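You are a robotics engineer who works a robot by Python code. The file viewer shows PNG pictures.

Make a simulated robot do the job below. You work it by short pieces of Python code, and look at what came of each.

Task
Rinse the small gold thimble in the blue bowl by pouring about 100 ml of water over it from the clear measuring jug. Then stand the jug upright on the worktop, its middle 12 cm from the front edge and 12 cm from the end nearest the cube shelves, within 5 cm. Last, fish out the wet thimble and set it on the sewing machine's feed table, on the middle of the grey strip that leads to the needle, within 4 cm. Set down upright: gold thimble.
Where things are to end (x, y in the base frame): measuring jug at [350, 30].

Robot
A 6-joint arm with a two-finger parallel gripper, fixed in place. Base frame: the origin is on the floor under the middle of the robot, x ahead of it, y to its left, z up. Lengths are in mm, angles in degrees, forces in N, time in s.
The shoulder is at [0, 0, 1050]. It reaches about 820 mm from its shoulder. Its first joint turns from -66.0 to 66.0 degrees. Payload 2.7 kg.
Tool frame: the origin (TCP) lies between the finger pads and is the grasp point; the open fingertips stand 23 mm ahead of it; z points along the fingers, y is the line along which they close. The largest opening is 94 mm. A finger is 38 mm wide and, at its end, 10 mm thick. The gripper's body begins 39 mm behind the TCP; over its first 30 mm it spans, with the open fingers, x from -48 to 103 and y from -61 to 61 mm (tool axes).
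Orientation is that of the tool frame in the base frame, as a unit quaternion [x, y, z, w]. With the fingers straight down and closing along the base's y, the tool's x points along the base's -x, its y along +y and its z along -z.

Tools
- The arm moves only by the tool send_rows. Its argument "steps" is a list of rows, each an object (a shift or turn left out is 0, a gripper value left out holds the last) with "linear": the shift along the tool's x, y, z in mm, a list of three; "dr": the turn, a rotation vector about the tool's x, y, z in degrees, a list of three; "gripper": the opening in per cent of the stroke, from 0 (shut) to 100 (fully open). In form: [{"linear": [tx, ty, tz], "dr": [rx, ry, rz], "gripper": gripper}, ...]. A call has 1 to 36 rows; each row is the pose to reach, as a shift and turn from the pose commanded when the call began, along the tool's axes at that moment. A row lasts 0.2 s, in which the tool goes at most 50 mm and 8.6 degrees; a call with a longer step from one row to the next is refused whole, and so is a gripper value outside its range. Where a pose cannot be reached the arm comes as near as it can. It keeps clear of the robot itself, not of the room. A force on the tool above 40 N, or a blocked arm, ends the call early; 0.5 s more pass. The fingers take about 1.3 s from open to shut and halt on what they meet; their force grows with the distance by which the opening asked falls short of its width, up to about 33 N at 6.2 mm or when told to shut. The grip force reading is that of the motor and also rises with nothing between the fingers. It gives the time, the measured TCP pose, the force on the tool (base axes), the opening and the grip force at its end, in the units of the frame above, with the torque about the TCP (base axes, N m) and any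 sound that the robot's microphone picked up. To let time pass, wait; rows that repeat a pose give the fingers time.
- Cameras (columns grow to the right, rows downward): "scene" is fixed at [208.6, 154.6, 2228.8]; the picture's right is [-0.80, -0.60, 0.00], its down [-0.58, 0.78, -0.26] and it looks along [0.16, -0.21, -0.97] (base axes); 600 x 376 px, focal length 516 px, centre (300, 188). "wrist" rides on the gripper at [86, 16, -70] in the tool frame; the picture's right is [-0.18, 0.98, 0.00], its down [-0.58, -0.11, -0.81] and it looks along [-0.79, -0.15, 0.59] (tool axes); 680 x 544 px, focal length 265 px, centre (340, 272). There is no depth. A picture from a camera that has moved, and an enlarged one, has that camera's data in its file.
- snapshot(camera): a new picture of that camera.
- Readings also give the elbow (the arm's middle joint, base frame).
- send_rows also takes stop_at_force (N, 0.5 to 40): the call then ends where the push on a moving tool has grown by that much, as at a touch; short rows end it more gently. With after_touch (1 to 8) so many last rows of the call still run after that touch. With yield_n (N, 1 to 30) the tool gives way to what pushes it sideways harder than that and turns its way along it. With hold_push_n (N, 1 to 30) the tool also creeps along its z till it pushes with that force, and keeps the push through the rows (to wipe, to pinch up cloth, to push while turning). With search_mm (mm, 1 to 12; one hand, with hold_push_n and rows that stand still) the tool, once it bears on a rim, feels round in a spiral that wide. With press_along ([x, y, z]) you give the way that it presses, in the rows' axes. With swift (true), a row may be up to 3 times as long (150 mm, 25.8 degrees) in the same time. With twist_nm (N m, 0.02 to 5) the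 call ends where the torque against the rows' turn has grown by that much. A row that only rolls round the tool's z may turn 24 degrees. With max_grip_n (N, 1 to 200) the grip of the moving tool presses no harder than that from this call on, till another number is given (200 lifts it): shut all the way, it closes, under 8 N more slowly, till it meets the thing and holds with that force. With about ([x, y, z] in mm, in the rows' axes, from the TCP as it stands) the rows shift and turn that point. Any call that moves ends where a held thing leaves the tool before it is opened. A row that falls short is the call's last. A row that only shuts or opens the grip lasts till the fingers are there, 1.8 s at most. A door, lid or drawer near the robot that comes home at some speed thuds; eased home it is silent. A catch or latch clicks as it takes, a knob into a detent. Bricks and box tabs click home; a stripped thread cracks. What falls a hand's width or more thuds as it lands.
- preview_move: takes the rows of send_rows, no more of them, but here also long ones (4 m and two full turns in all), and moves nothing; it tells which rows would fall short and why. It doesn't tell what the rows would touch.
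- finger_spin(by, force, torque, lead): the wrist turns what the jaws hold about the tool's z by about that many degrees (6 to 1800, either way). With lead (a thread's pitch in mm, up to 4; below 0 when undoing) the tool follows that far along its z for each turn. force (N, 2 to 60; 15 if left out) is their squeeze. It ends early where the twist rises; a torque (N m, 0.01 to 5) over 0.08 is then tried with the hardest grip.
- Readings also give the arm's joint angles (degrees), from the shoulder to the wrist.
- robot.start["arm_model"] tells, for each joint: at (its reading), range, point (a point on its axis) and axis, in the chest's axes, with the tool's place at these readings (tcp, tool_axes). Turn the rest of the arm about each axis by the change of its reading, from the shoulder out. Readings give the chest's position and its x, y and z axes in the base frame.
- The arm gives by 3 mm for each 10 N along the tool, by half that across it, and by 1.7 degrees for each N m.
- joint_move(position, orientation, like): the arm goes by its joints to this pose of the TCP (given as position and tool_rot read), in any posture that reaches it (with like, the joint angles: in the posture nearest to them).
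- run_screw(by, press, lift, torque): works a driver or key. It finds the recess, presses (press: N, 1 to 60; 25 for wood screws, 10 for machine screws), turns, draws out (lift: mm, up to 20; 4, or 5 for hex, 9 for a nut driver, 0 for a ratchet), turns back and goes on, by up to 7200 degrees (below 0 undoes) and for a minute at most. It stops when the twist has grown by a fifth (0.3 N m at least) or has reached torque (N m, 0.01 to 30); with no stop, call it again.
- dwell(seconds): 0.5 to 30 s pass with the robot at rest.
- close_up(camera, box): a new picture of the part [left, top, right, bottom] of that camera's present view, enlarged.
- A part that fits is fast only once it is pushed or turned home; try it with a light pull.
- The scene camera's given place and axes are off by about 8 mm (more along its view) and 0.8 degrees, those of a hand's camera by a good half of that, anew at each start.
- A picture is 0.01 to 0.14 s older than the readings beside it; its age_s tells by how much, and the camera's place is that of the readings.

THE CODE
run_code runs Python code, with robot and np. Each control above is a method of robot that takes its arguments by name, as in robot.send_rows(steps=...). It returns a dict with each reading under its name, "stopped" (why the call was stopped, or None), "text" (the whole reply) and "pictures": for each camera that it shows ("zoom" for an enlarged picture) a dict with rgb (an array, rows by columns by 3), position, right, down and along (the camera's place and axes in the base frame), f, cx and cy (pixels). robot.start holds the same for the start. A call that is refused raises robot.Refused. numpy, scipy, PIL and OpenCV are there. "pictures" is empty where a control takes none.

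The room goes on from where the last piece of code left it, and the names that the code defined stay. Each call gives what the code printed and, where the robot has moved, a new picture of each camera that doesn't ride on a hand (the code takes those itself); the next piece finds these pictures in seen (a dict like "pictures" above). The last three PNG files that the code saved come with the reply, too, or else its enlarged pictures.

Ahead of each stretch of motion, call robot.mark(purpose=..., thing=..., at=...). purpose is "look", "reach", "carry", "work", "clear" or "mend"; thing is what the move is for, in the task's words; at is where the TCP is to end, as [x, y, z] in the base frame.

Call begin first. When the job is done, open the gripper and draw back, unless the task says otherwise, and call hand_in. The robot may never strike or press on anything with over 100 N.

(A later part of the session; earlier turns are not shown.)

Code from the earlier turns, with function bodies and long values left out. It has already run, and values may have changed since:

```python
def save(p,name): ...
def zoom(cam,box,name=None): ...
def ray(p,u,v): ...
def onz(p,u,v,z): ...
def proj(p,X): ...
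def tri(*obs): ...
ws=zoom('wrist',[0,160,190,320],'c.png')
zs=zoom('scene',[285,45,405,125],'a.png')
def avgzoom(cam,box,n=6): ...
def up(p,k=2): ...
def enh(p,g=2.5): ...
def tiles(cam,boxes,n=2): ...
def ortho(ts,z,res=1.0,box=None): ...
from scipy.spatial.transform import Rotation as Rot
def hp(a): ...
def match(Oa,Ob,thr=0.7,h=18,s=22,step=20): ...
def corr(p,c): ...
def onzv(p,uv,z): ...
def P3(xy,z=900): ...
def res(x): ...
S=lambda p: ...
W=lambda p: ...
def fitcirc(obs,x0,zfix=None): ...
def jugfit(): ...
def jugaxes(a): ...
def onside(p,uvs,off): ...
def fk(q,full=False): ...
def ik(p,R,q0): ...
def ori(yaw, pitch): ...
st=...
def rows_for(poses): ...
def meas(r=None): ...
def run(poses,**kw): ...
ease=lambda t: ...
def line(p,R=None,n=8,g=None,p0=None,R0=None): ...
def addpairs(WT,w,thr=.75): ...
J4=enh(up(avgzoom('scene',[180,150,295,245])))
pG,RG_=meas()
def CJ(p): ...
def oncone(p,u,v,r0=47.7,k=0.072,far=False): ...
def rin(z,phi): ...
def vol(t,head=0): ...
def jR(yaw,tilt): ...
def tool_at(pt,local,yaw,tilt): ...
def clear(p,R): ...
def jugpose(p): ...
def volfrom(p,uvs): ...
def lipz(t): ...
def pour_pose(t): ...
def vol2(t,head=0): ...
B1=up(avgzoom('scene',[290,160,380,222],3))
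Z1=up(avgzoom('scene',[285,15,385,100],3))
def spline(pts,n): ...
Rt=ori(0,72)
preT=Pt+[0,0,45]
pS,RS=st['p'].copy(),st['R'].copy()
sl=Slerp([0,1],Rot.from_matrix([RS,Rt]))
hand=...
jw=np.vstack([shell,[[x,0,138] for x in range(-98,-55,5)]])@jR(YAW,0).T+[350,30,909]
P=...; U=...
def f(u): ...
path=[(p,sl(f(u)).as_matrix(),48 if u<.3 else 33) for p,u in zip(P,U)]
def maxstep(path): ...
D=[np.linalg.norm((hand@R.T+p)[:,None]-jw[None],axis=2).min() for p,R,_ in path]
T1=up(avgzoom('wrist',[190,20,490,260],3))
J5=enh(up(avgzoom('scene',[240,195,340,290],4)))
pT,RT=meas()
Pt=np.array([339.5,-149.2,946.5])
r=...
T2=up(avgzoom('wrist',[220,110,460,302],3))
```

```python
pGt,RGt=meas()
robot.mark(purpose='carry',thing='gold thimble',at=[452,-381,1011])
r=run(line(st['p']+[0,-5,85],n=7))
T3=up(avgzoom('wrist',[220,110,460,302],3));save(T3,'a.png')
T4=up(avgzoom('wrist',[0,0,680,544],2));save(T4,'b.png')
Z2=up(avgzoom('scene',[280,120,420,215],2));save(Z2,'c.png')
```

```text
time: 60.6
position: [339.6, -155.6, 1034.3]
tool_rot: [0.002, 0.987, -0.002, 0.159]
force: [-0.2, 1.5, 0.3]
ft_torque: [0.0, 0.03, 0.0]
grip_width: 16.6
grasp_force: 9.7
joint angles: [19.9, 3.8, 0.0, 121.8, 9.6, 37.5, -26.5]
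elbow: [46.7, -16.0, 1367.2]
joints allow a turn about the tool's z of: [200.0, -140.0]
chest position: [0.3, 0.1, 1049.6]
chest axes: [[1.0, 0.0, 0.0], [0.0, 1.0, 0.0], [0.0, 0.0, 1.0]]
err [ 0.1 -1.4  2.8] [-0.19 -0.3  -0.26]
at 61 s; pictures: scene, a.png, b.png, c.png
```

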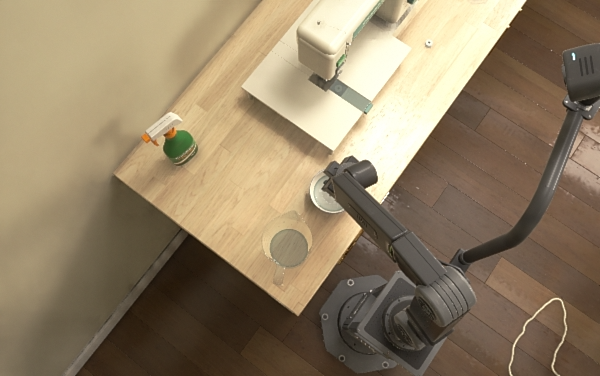

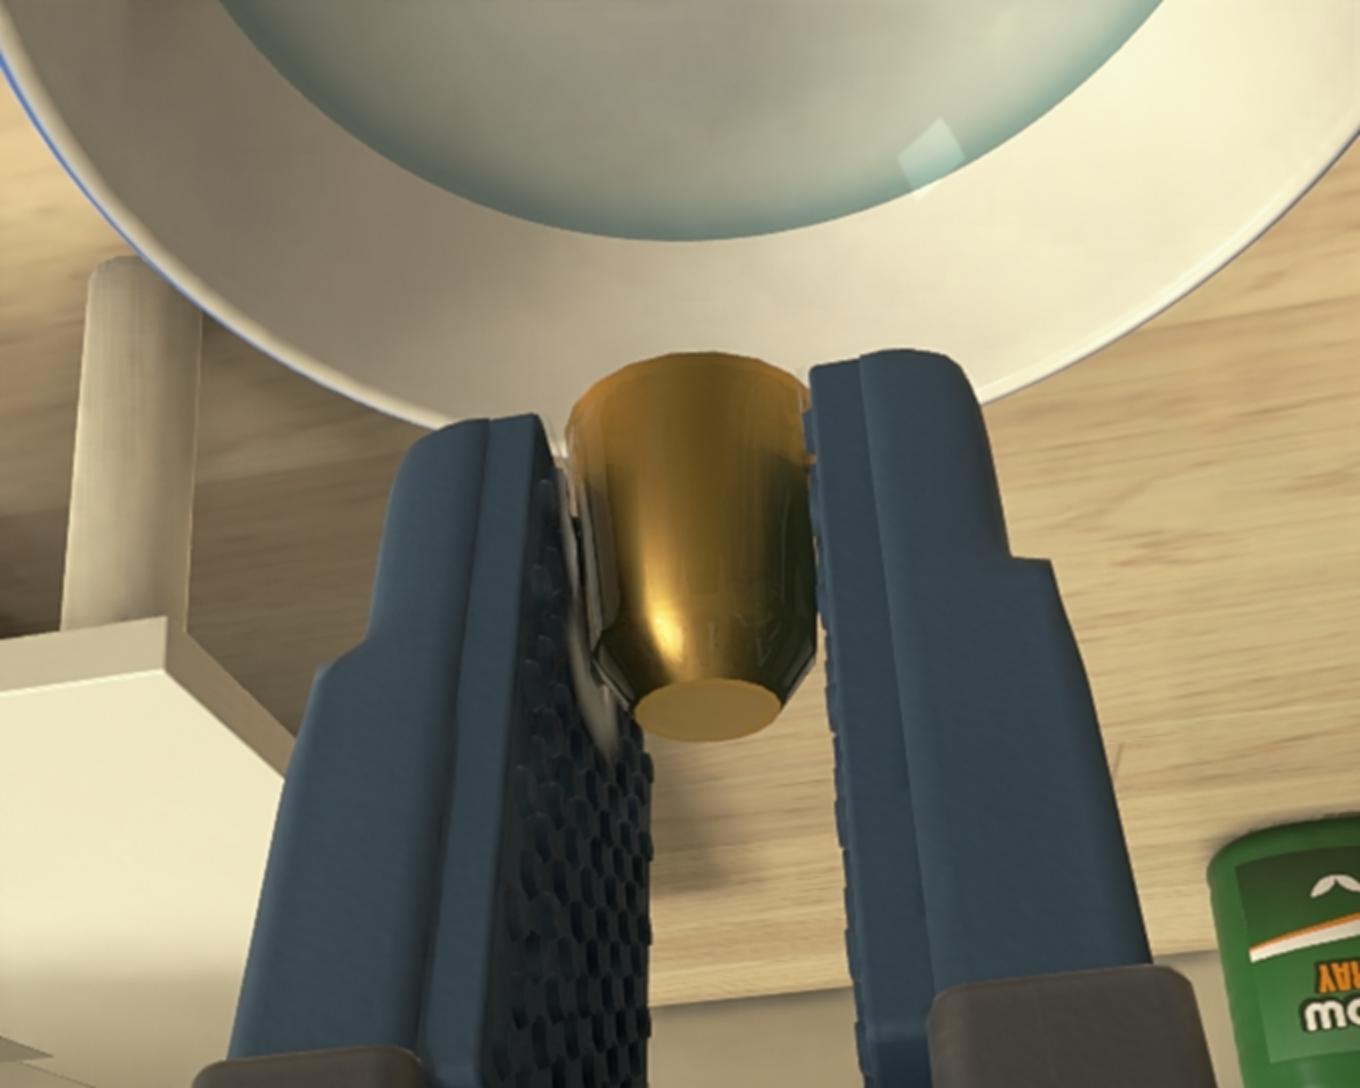

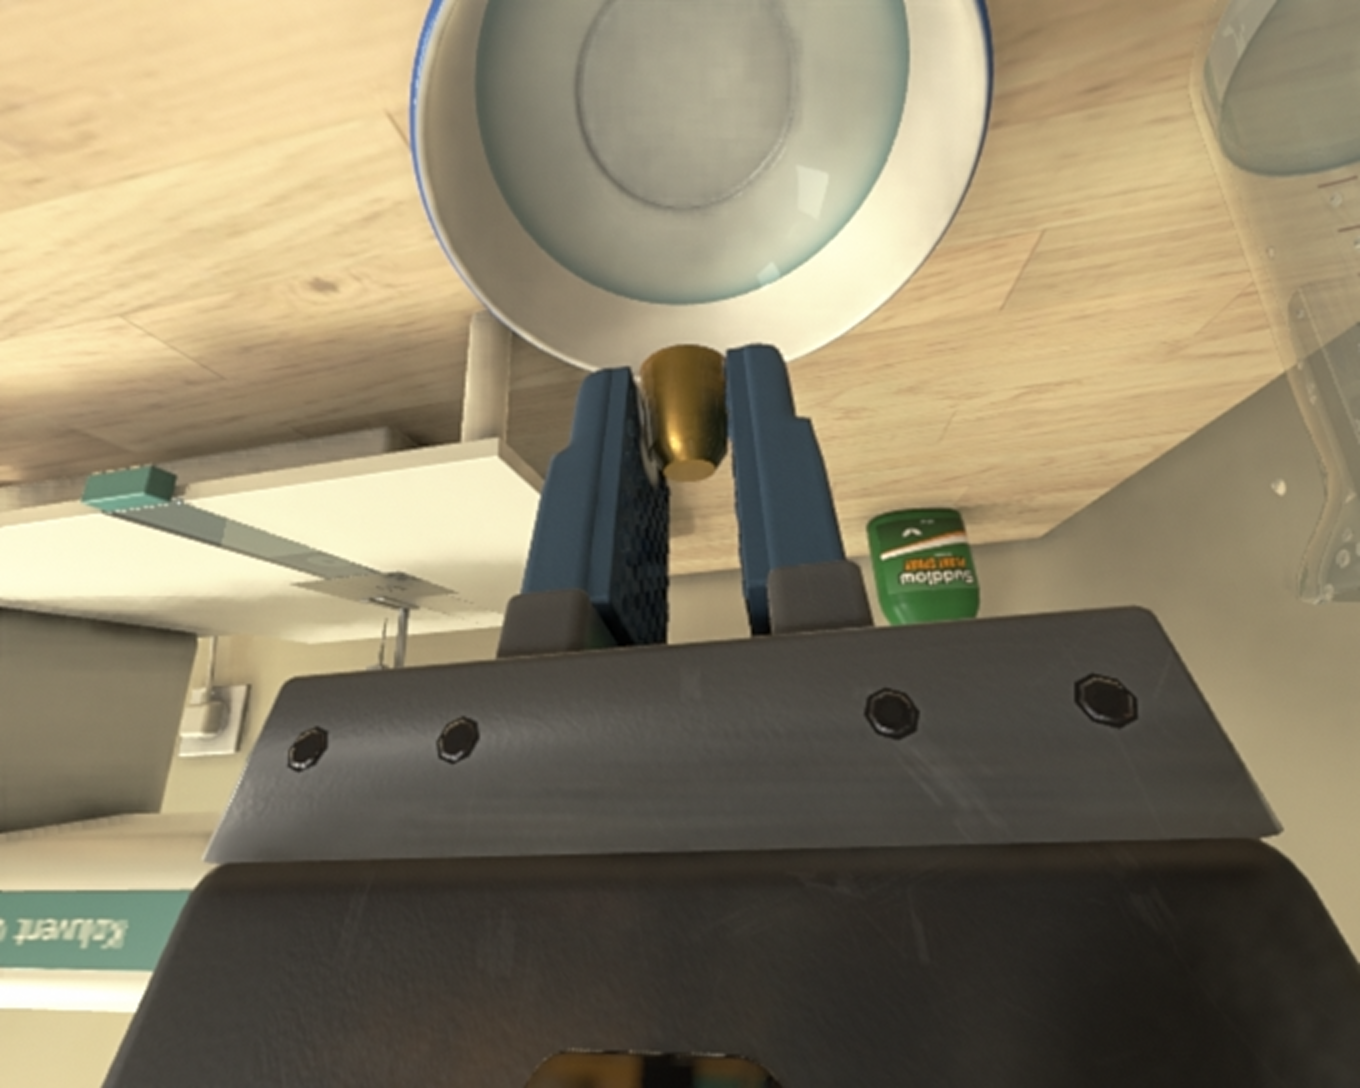

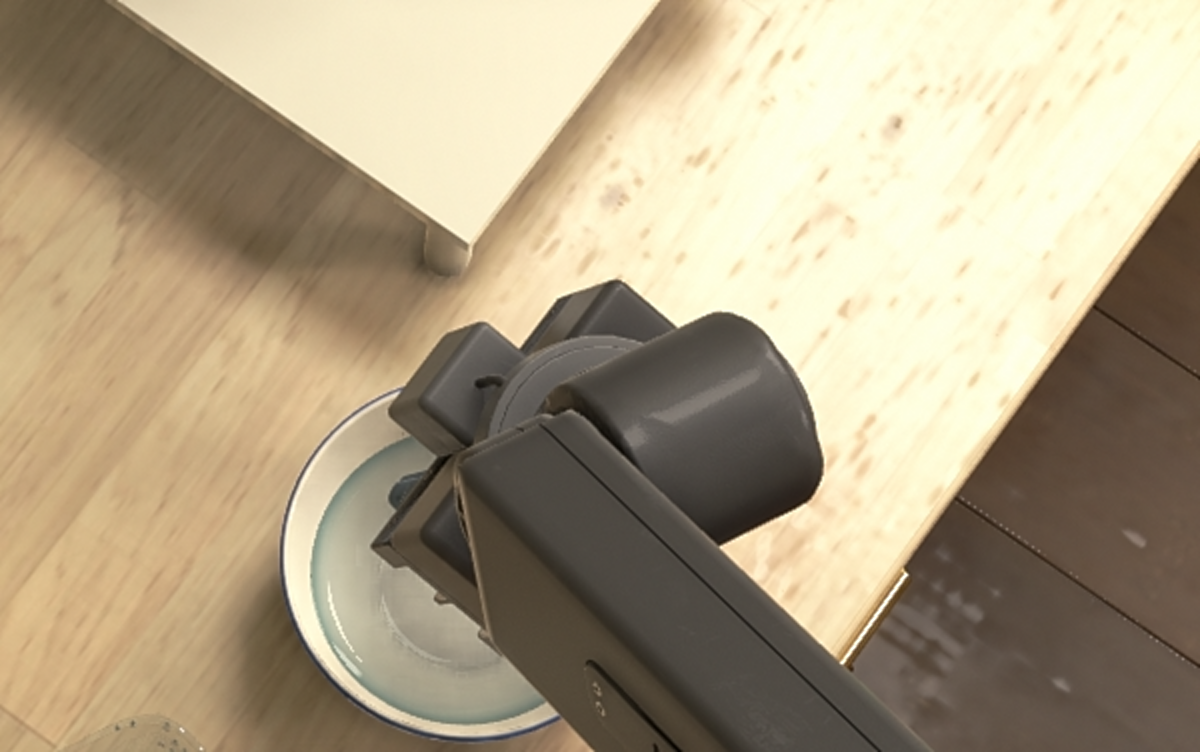

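```python
pT,RT=meas()
def intool(p,pp,RR):
    q=dict(p);q['position']=RR.T@(p['position']-pp)
    for k in('right','down','along'):q[k]=RR.T@p[k]
    return q
a=intool(S(Z2),pT,RT);b=intool(S(J4),pG,RG_)
for uv in [(451,362),(416,373)]:
    o,d=ray(a,*uv);X=o-d*o[1]/d[1];print('block',X,Rt@X)
print(tri((a,420,403),(b,580,475)),tri((a,482,322),(b,645,395)))
print('corner',tri((W(T4),499,456),(S(Z2),471,243)),tri((W(T4),499,456),(W(ws),141,33)))
print('strip',tri((W(T4),177,502),(S(zs),384,316)),tri((W(T4),375,572),(S(zs),222,209)))
c=intool(W(T3),pT,RT)
for uv in [(708,710),(688,353)]:
    o,d=ray(c,*uv);ow,dw=RT@o,RT@d
    print([ (ow+dw*(x-ow[0])/dw[0]).round(1) for x in (0.3,-9)])
for uv in [(622,463),(693,365),(617,525),(735,259)]:print([onzv(S(Z1),[uv],z)[0].round() for z in (1080,1100,1120,1180)])
```

```text
block [-47.6    0.   -72.54] [22.85  0.   83.7 ]
block [-47.63   0.   -38.76] [33.32  0.   51.58]
(array([-51.7,  18.9, -81.5]), [2.8, 2.8]) (array([-52.7, -10.7, -79.4]), [4.3, 4.3])
corner (array([ 399.7, -228.5,  981.1]), [1.7, 1.7]) (array([ 399.1, -226.5,  981.8]), [0.4, 0.4])
strip (array([ 399.9, -361. ,  980.9]), [0.0, 0.0]) (array([ 508.9, -360.9,  981. ]), [1.4, 1.4])
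[array([ 0.3,  3.5, -8.7]), array([-9. ,  4.7, -4.2])]
[array([  0.3,   3.8, -38.3]), array([ -9. ,   5. , -30.8])]
[array([ 503., -380., 1080.]), array([ 498., -371., 1100.]), array([ 492., -361., 1120.]), array([ 477., -333., 1180.])]
[array([ 504., -416., 1080.]), array([ 499., -406., 1100.]), array([ 494., -396., 1120.]), array([ 479., -366., 1180.])]
[array([ 493., -364., 1080.]), array([ 488., -355., 1100.]), array([ 483., -346., 1120.]), array([ 468., -319., 1180.])]
[array([ 514., -450., 1080.]), array([ 509., -439., 1100.]), array([ 503., -429., 1120.]), array([ 488., -397., 1180.])]
at 61 s; pictures: none, as the robot has not moved
```

```python
st['p'],_=meas()
PD=np.array([449,-380.5,1012.0]);pS=st['p'].copy()
P,U=spline([pS,[365,-290,1038],[412,-368,1031],PD+[-1,0,5]],15)
path=[(p,Rt,None) for p in P];print(P.round(),maxstep(path),robot.preview_move(steps=rows_for(path))['text'])
q,e=ik(PD,Rt,st['r']['joint angles']);print(q.round(),fk(q,True)[2].round())
assert P[:,0].max()<450
robot.mark(purpose='carry',thing='gold thimble',at=PD.tolist())
r=run(path)
T5=up(avgzoom('wrist',[150,20,550,340],2));save(T5,'a.png')
Z3=up(avgzoom('scene',[290,40,410,130],2));save(Z3,'b.png')
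```

```text
[[ 340. -159. 1034.]
 [ 341. -168. 1035.]
 [ 343. -183. 1035.]
 [ 346. -201. 1036.]
 [ 349. -223. 1036.]
 [ 354. -248. 1037.]
 [ 360. -274. 1038.]
 [ 369. -301. 1038.]
 [ 379. -327. 1038.]
 [ 392. -349. 1036.]
 [ 407. -365. 1033.]
 [ 422. -373. 1027.]
 [ 436. -377. 1022.]
 [ 445. -380. 1018.]
 [ 448. -380. 1017.]] (np.float64(28.558569664600256), np.float64(1.5911589369897213e-14)) every row is in reach
[ 39.  43.   0.  66.  13.  57. -45.] [[   0.    0.  933.]
 [   0.    0. 1050.]
 [  51.  -41. 1120.]
 [ 186. -150. 1264.]
 [ 269. -217. 1257.]
 [ 396. -381. 1176.]
 [ 416. -381. 1114.]]
time: 64.2
position: [448.9, -380.3, 1016.5]
tool_rot: [0.001, 0.987, -0.001, 0.159]
force: [1.3, 0.5, 0.7]
ft_torque: [-0.03, 0.0, 0.02]
grip_width: 16.6
grasp_force: 9.8
joint angles: [38.9, 42.7, 0.0, 66.2, 13.2, 57.4, -44.6]
elbow: [186.5, -147.6, 1266.9]
joints allow a turn about the tool's z of: [210.0, -120.0]
chest position: [0.3, 0.1, 1049.6]
chest axes: [[1.0, 0.0, 0.0], [0.0, 1.0, 0.0], [0.0, 0.0, 1.0]]
err [ 0.9  0.2 -0.5] [-0.1  -0.3  -0.13]
at 64 s; pictures: scene, a.png, b.png
```

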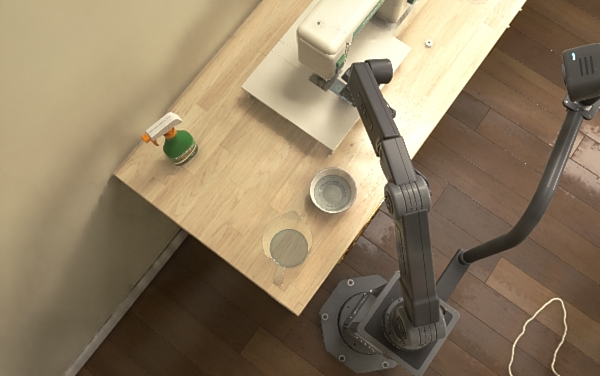

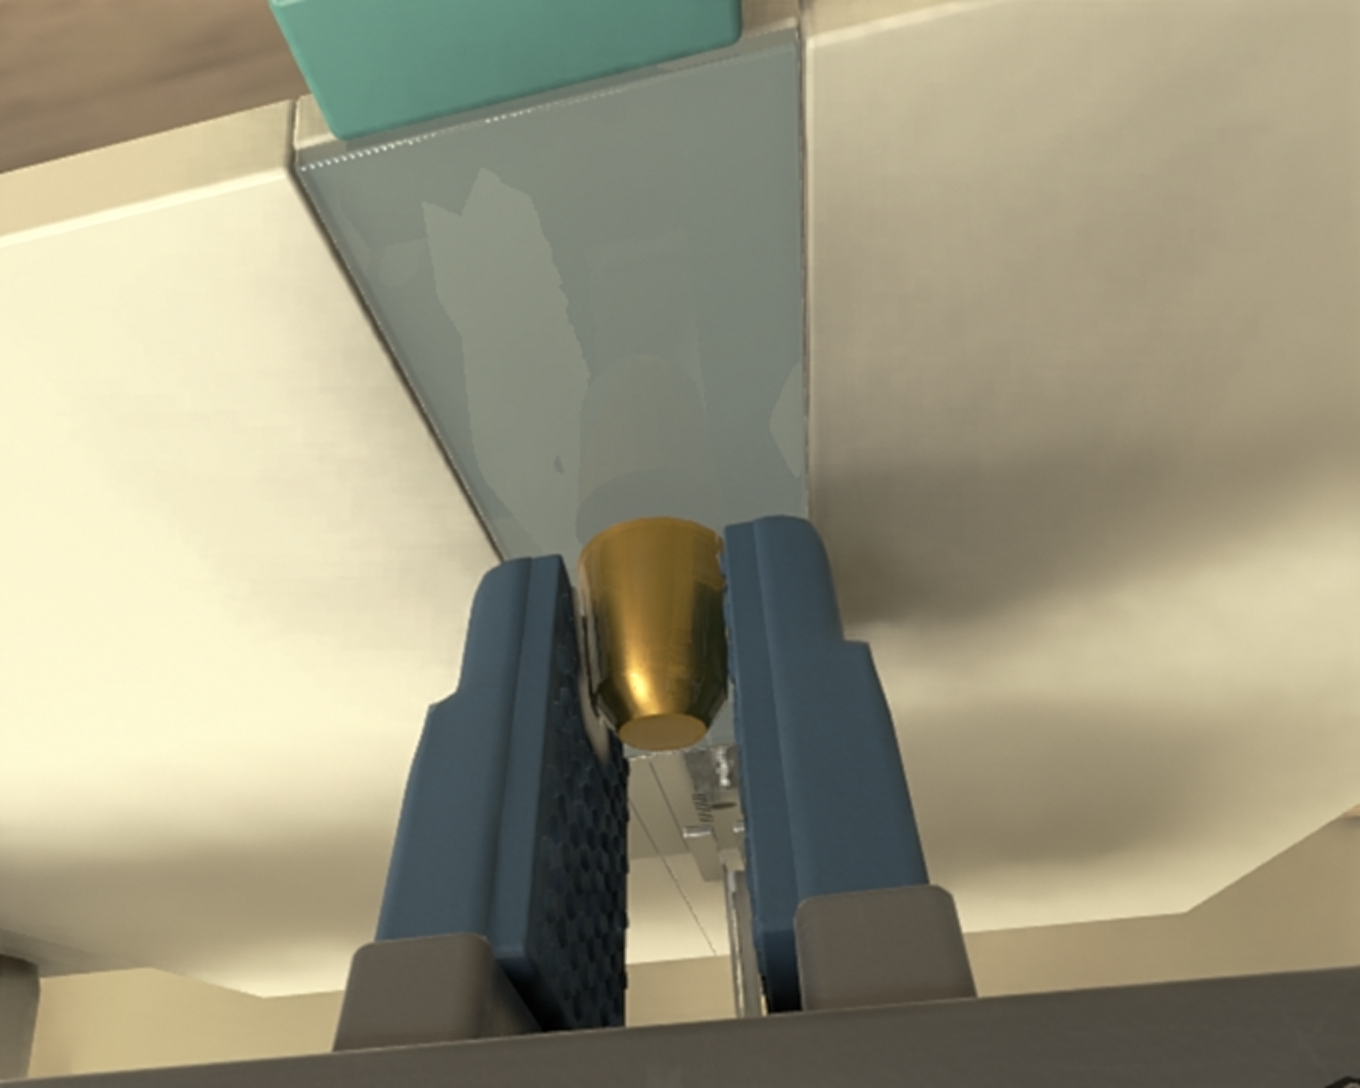

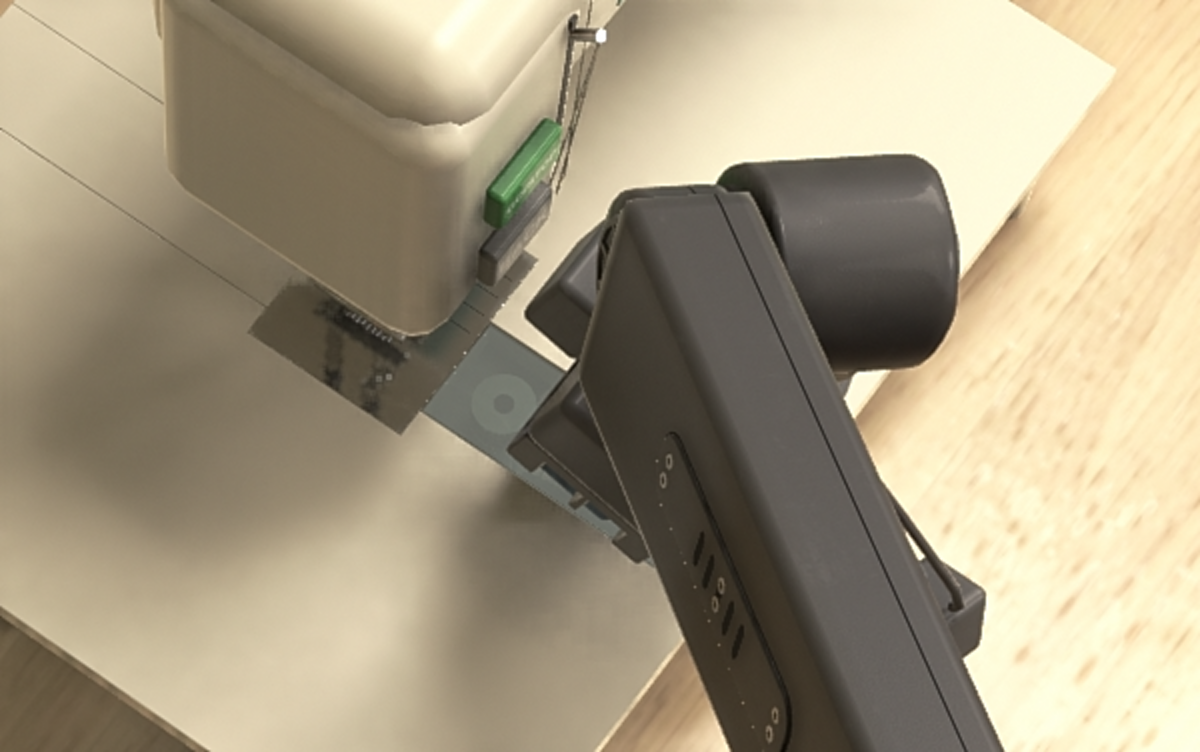

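```python
p=st['p'].copy()
r=run([(p+[min(2,-z*1.2),0,z],Rt,None) for z in (-1,-2,-2.6,-3.2,-3.8,-4.4,-5,-5.6)],stop_at_force=2.5)
T6=up(avgzoom('wrist',[240,110,440,270],2));save(T6,'a.png')
```

```text
time: 66.2
position: [451.0, -379.3, 1011.0]
tool_rot: [0.002, 0.987, -0.002, 0.159]
force: [-0.1, -0.7, 0.5]
ft_torque: [-0.02, 0.0, -0.02]
grip_width: 16.6
grasp_force: 9.8
joint angles: [38.7, 43.1, 0.0, 66.1, 13.2, 57.0, -44.4]
elbow: [186.4, -147.7, 1265.0]
joints allow a turn about the tool's z of: [210.0, -120.0]
chest position: [0.3, 0.1, 1049.6]
chest axes: [[1.0, 0.0, 0.0], [0.0, 1.0, 0.0], [0.0, 0.0, 1.0]]
stopped in row 7: the force on the tool changed by as much as was asked; the commanded pose now lies on the row's line, as far along as the tool got
err [0. 0. 0.] [0. 0. 0.]
at 66 s; pictures: scene, a.png
```

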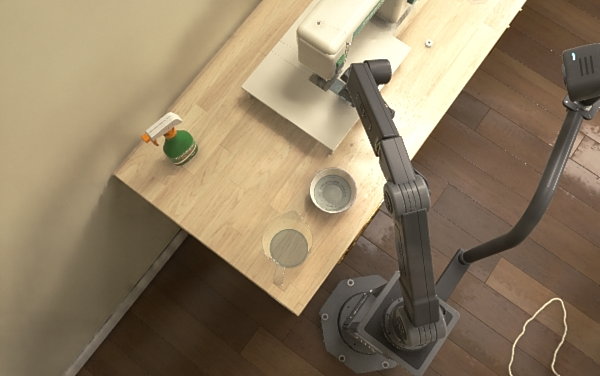

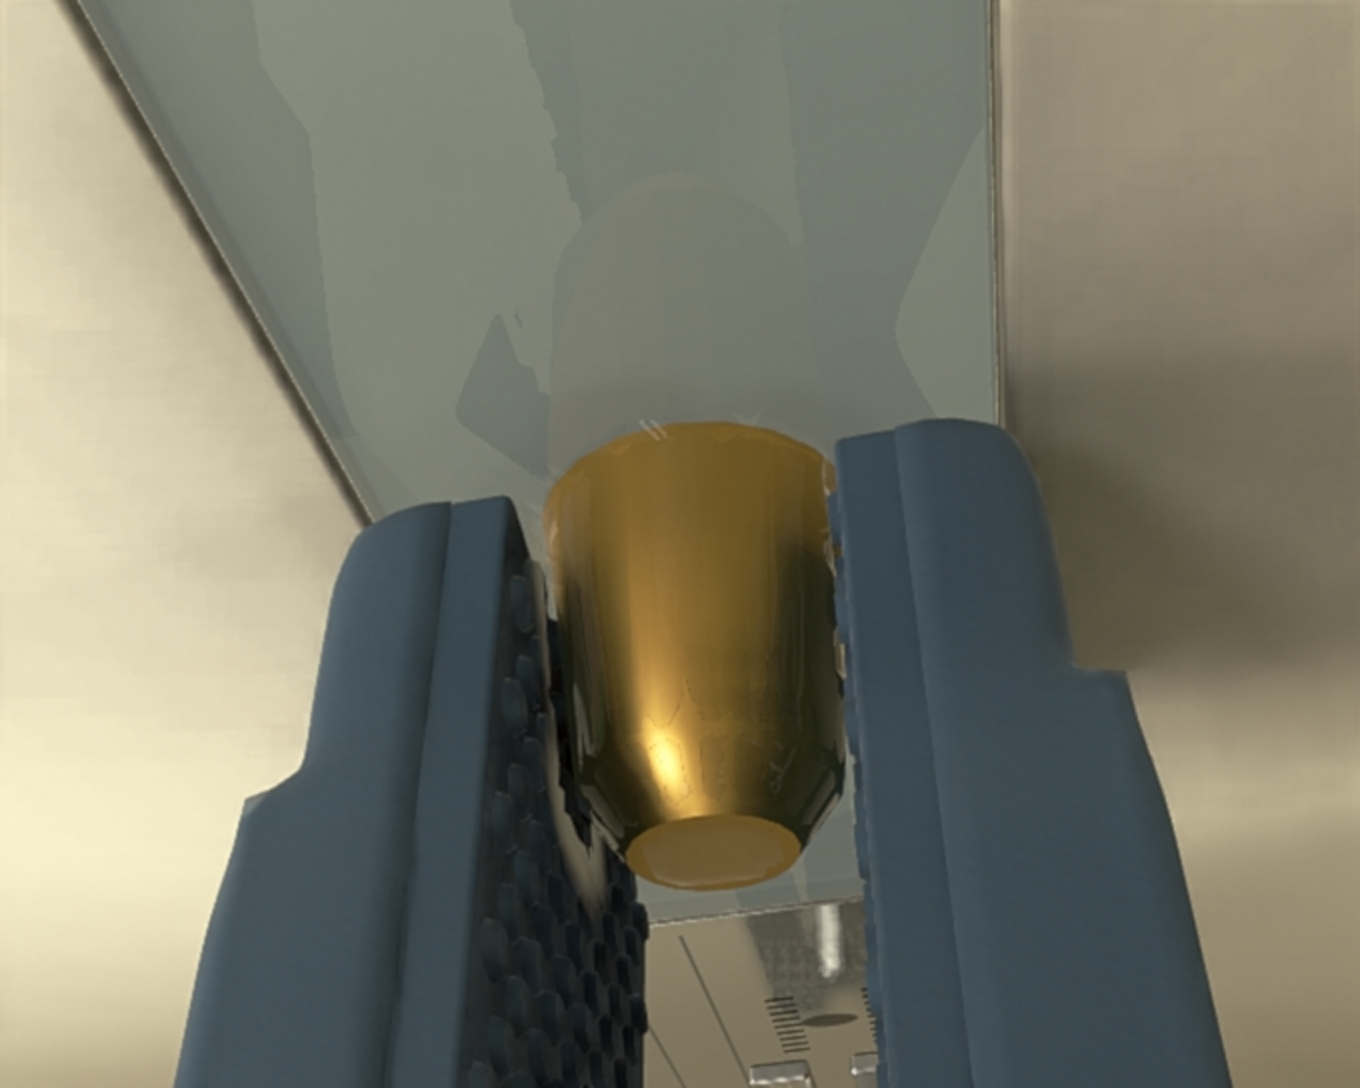

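```python
pS=st['p'].copy();pEnd=pS+[-105,0,95]
robot.mark(purpose='clear',thing='gold thimble',at=pEnd.tolist())
r=run([(st['p'],st['R'],48)])
save(avgzoom('wrist',[190,70,490,310],2),'a.png')
```

```text
time: 67.2
position: [451.0, -379.3, 1010.9]
tool_rot: [0.002, 0.987, -0.001, 0.159]
force: [0.5, 1.7, 0.3]
mean force: [-0.17, 0.04, 0.27]
ft_torque: [0.0, 0.02, -0.01]
grip_width: 45.0
grasp_force: 0.1
joint angles: [38.7, 43.1, 0.0, 66.1, 13.2, 57.0, -44.4]
elbow: [186.4, -147.7, 1265.0]
joints allow a turn about the tool's z of: [210.0, -120.0]
chest position: [0.3, 0.1, 1049.6]
chest axes: [[1.0, 0.0, 0.0], [0.0, 1.0, 0.0], [0.0, 0.0, 1.0]]
err [ 0.   0.  -0.1] [ 0.11 -0.    0.02]
at 67 s; pictures: scene, a.png
```

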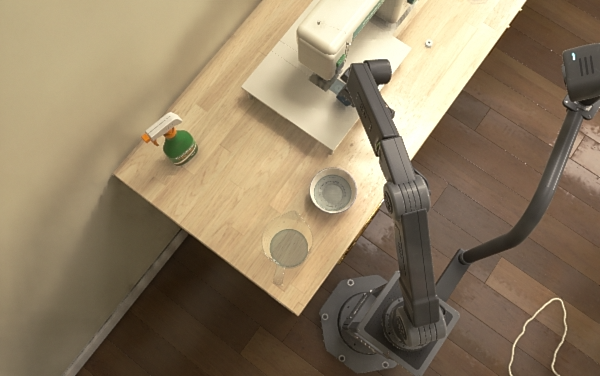

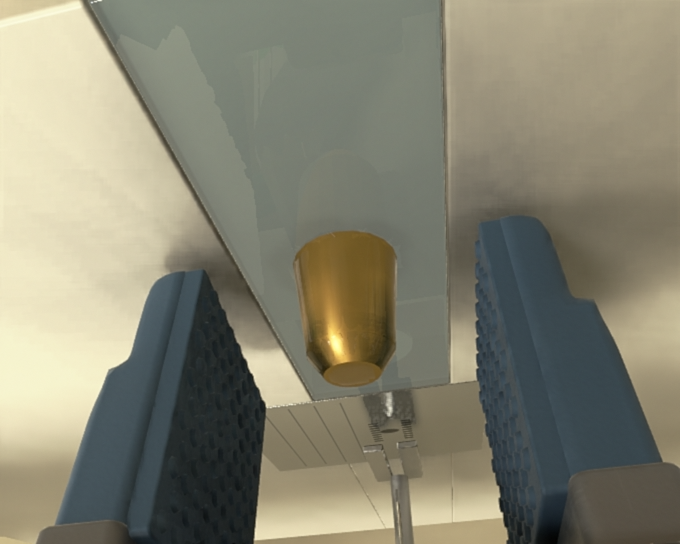

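```python
r=run(line(pEnd,n=8,g=100))
F1=up(avgzoom('scene',[285,45,405,125],2));save(F1,'a.png')
F2=up(avgzoom('scene',[130,100,400,300],2));save(F2,'b.png')
F3=avgzoom('wrist',[140,40,540,360],2);save(F3,'c.png')
print('strip middle in picture',proj(S(F1),[455,-380,981]))
```

```text
time: 69.1
position: [344.6, -380.8, 1109.9]
tool_rot: [0.0, 0.987, -0.002, 0.159]
force: [0.0, 0.5, 0.4]
ft_torque: [0.01, -0.03, 0.01]
grip_width: 93.9
grasp_force: 0.0
joint angles: [46.9, 25.0, 0.0, 77.9, 14.4, 64.8, -51.6]
elbow: [112.4, -116.4, 1327.8]
joints allow a turn about the tool's z of: [220.0, -120.0]
chest position: [0.3, 0.1, 1049.6]
chest axes: [[1.0, 0.0, 0.0], [0.0, 1.0, 0.0], [0.0, 0.0, 1.0]]
err [-1.4 -1.5  3.9] [-0.04  0.    0.23]
strip middle in picture [645.3  471.42]
at 69 s; pictures: scene, a.png, b.png, c.png
```

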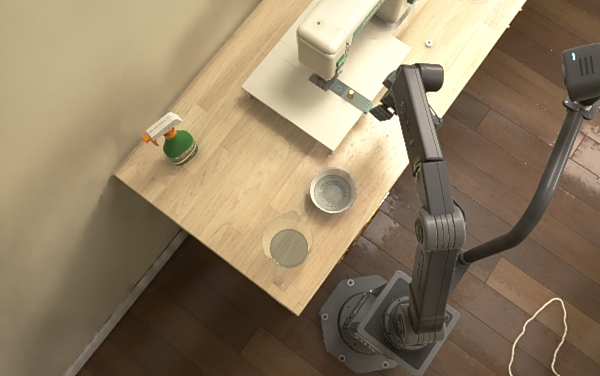

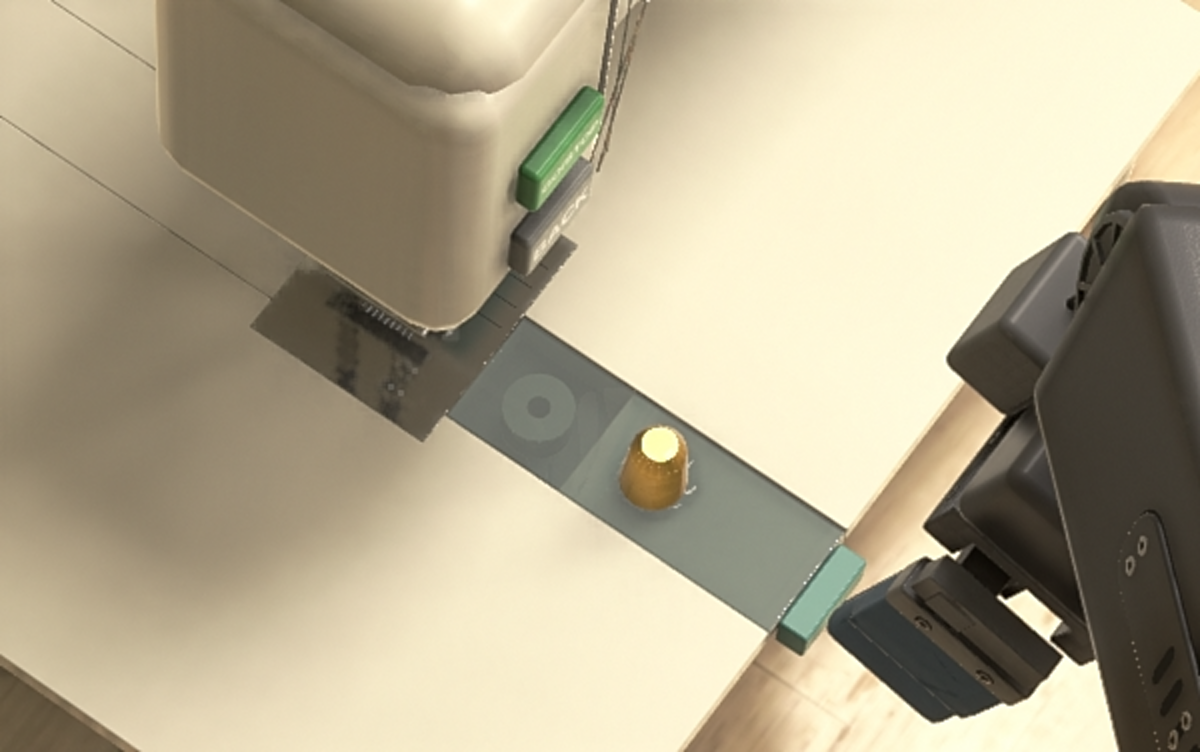

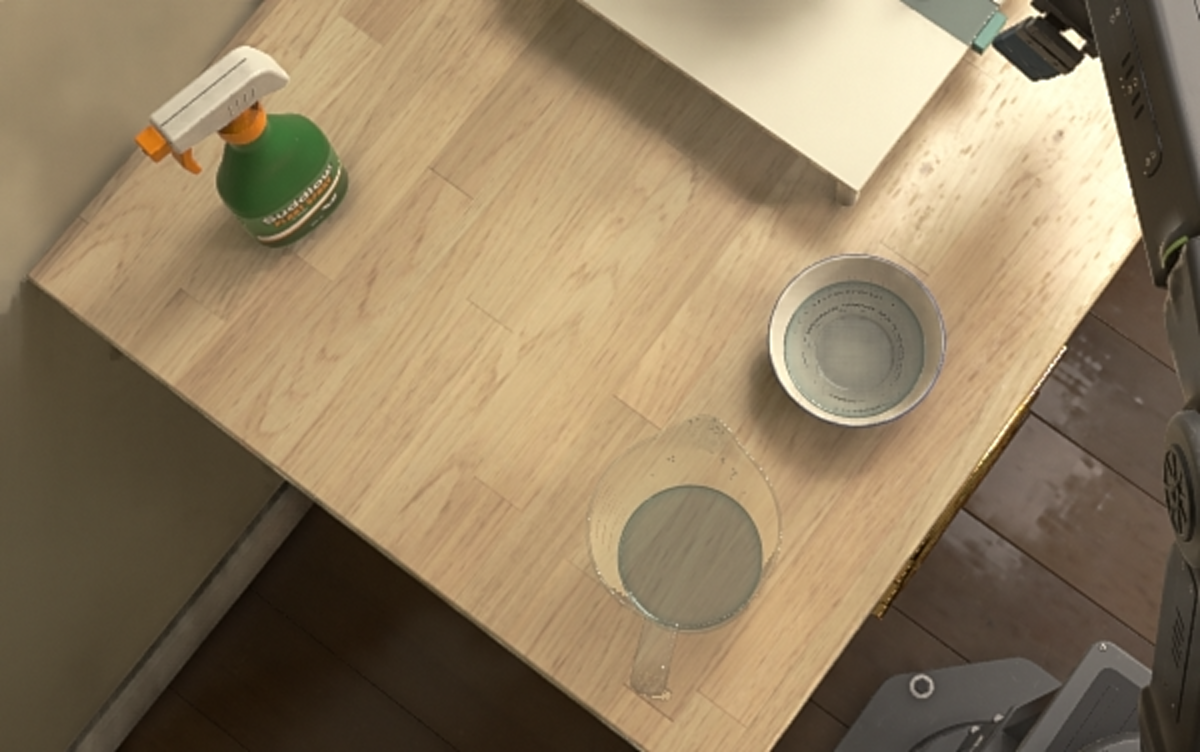

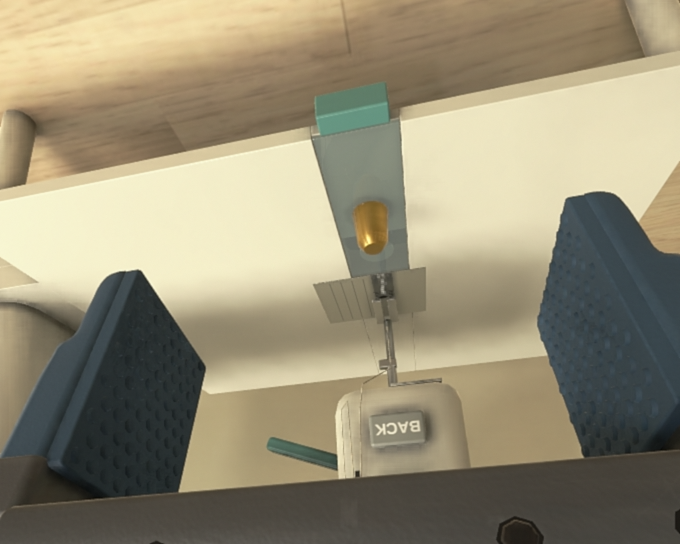

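Request:
hand_in()

```text
Handed in.
```

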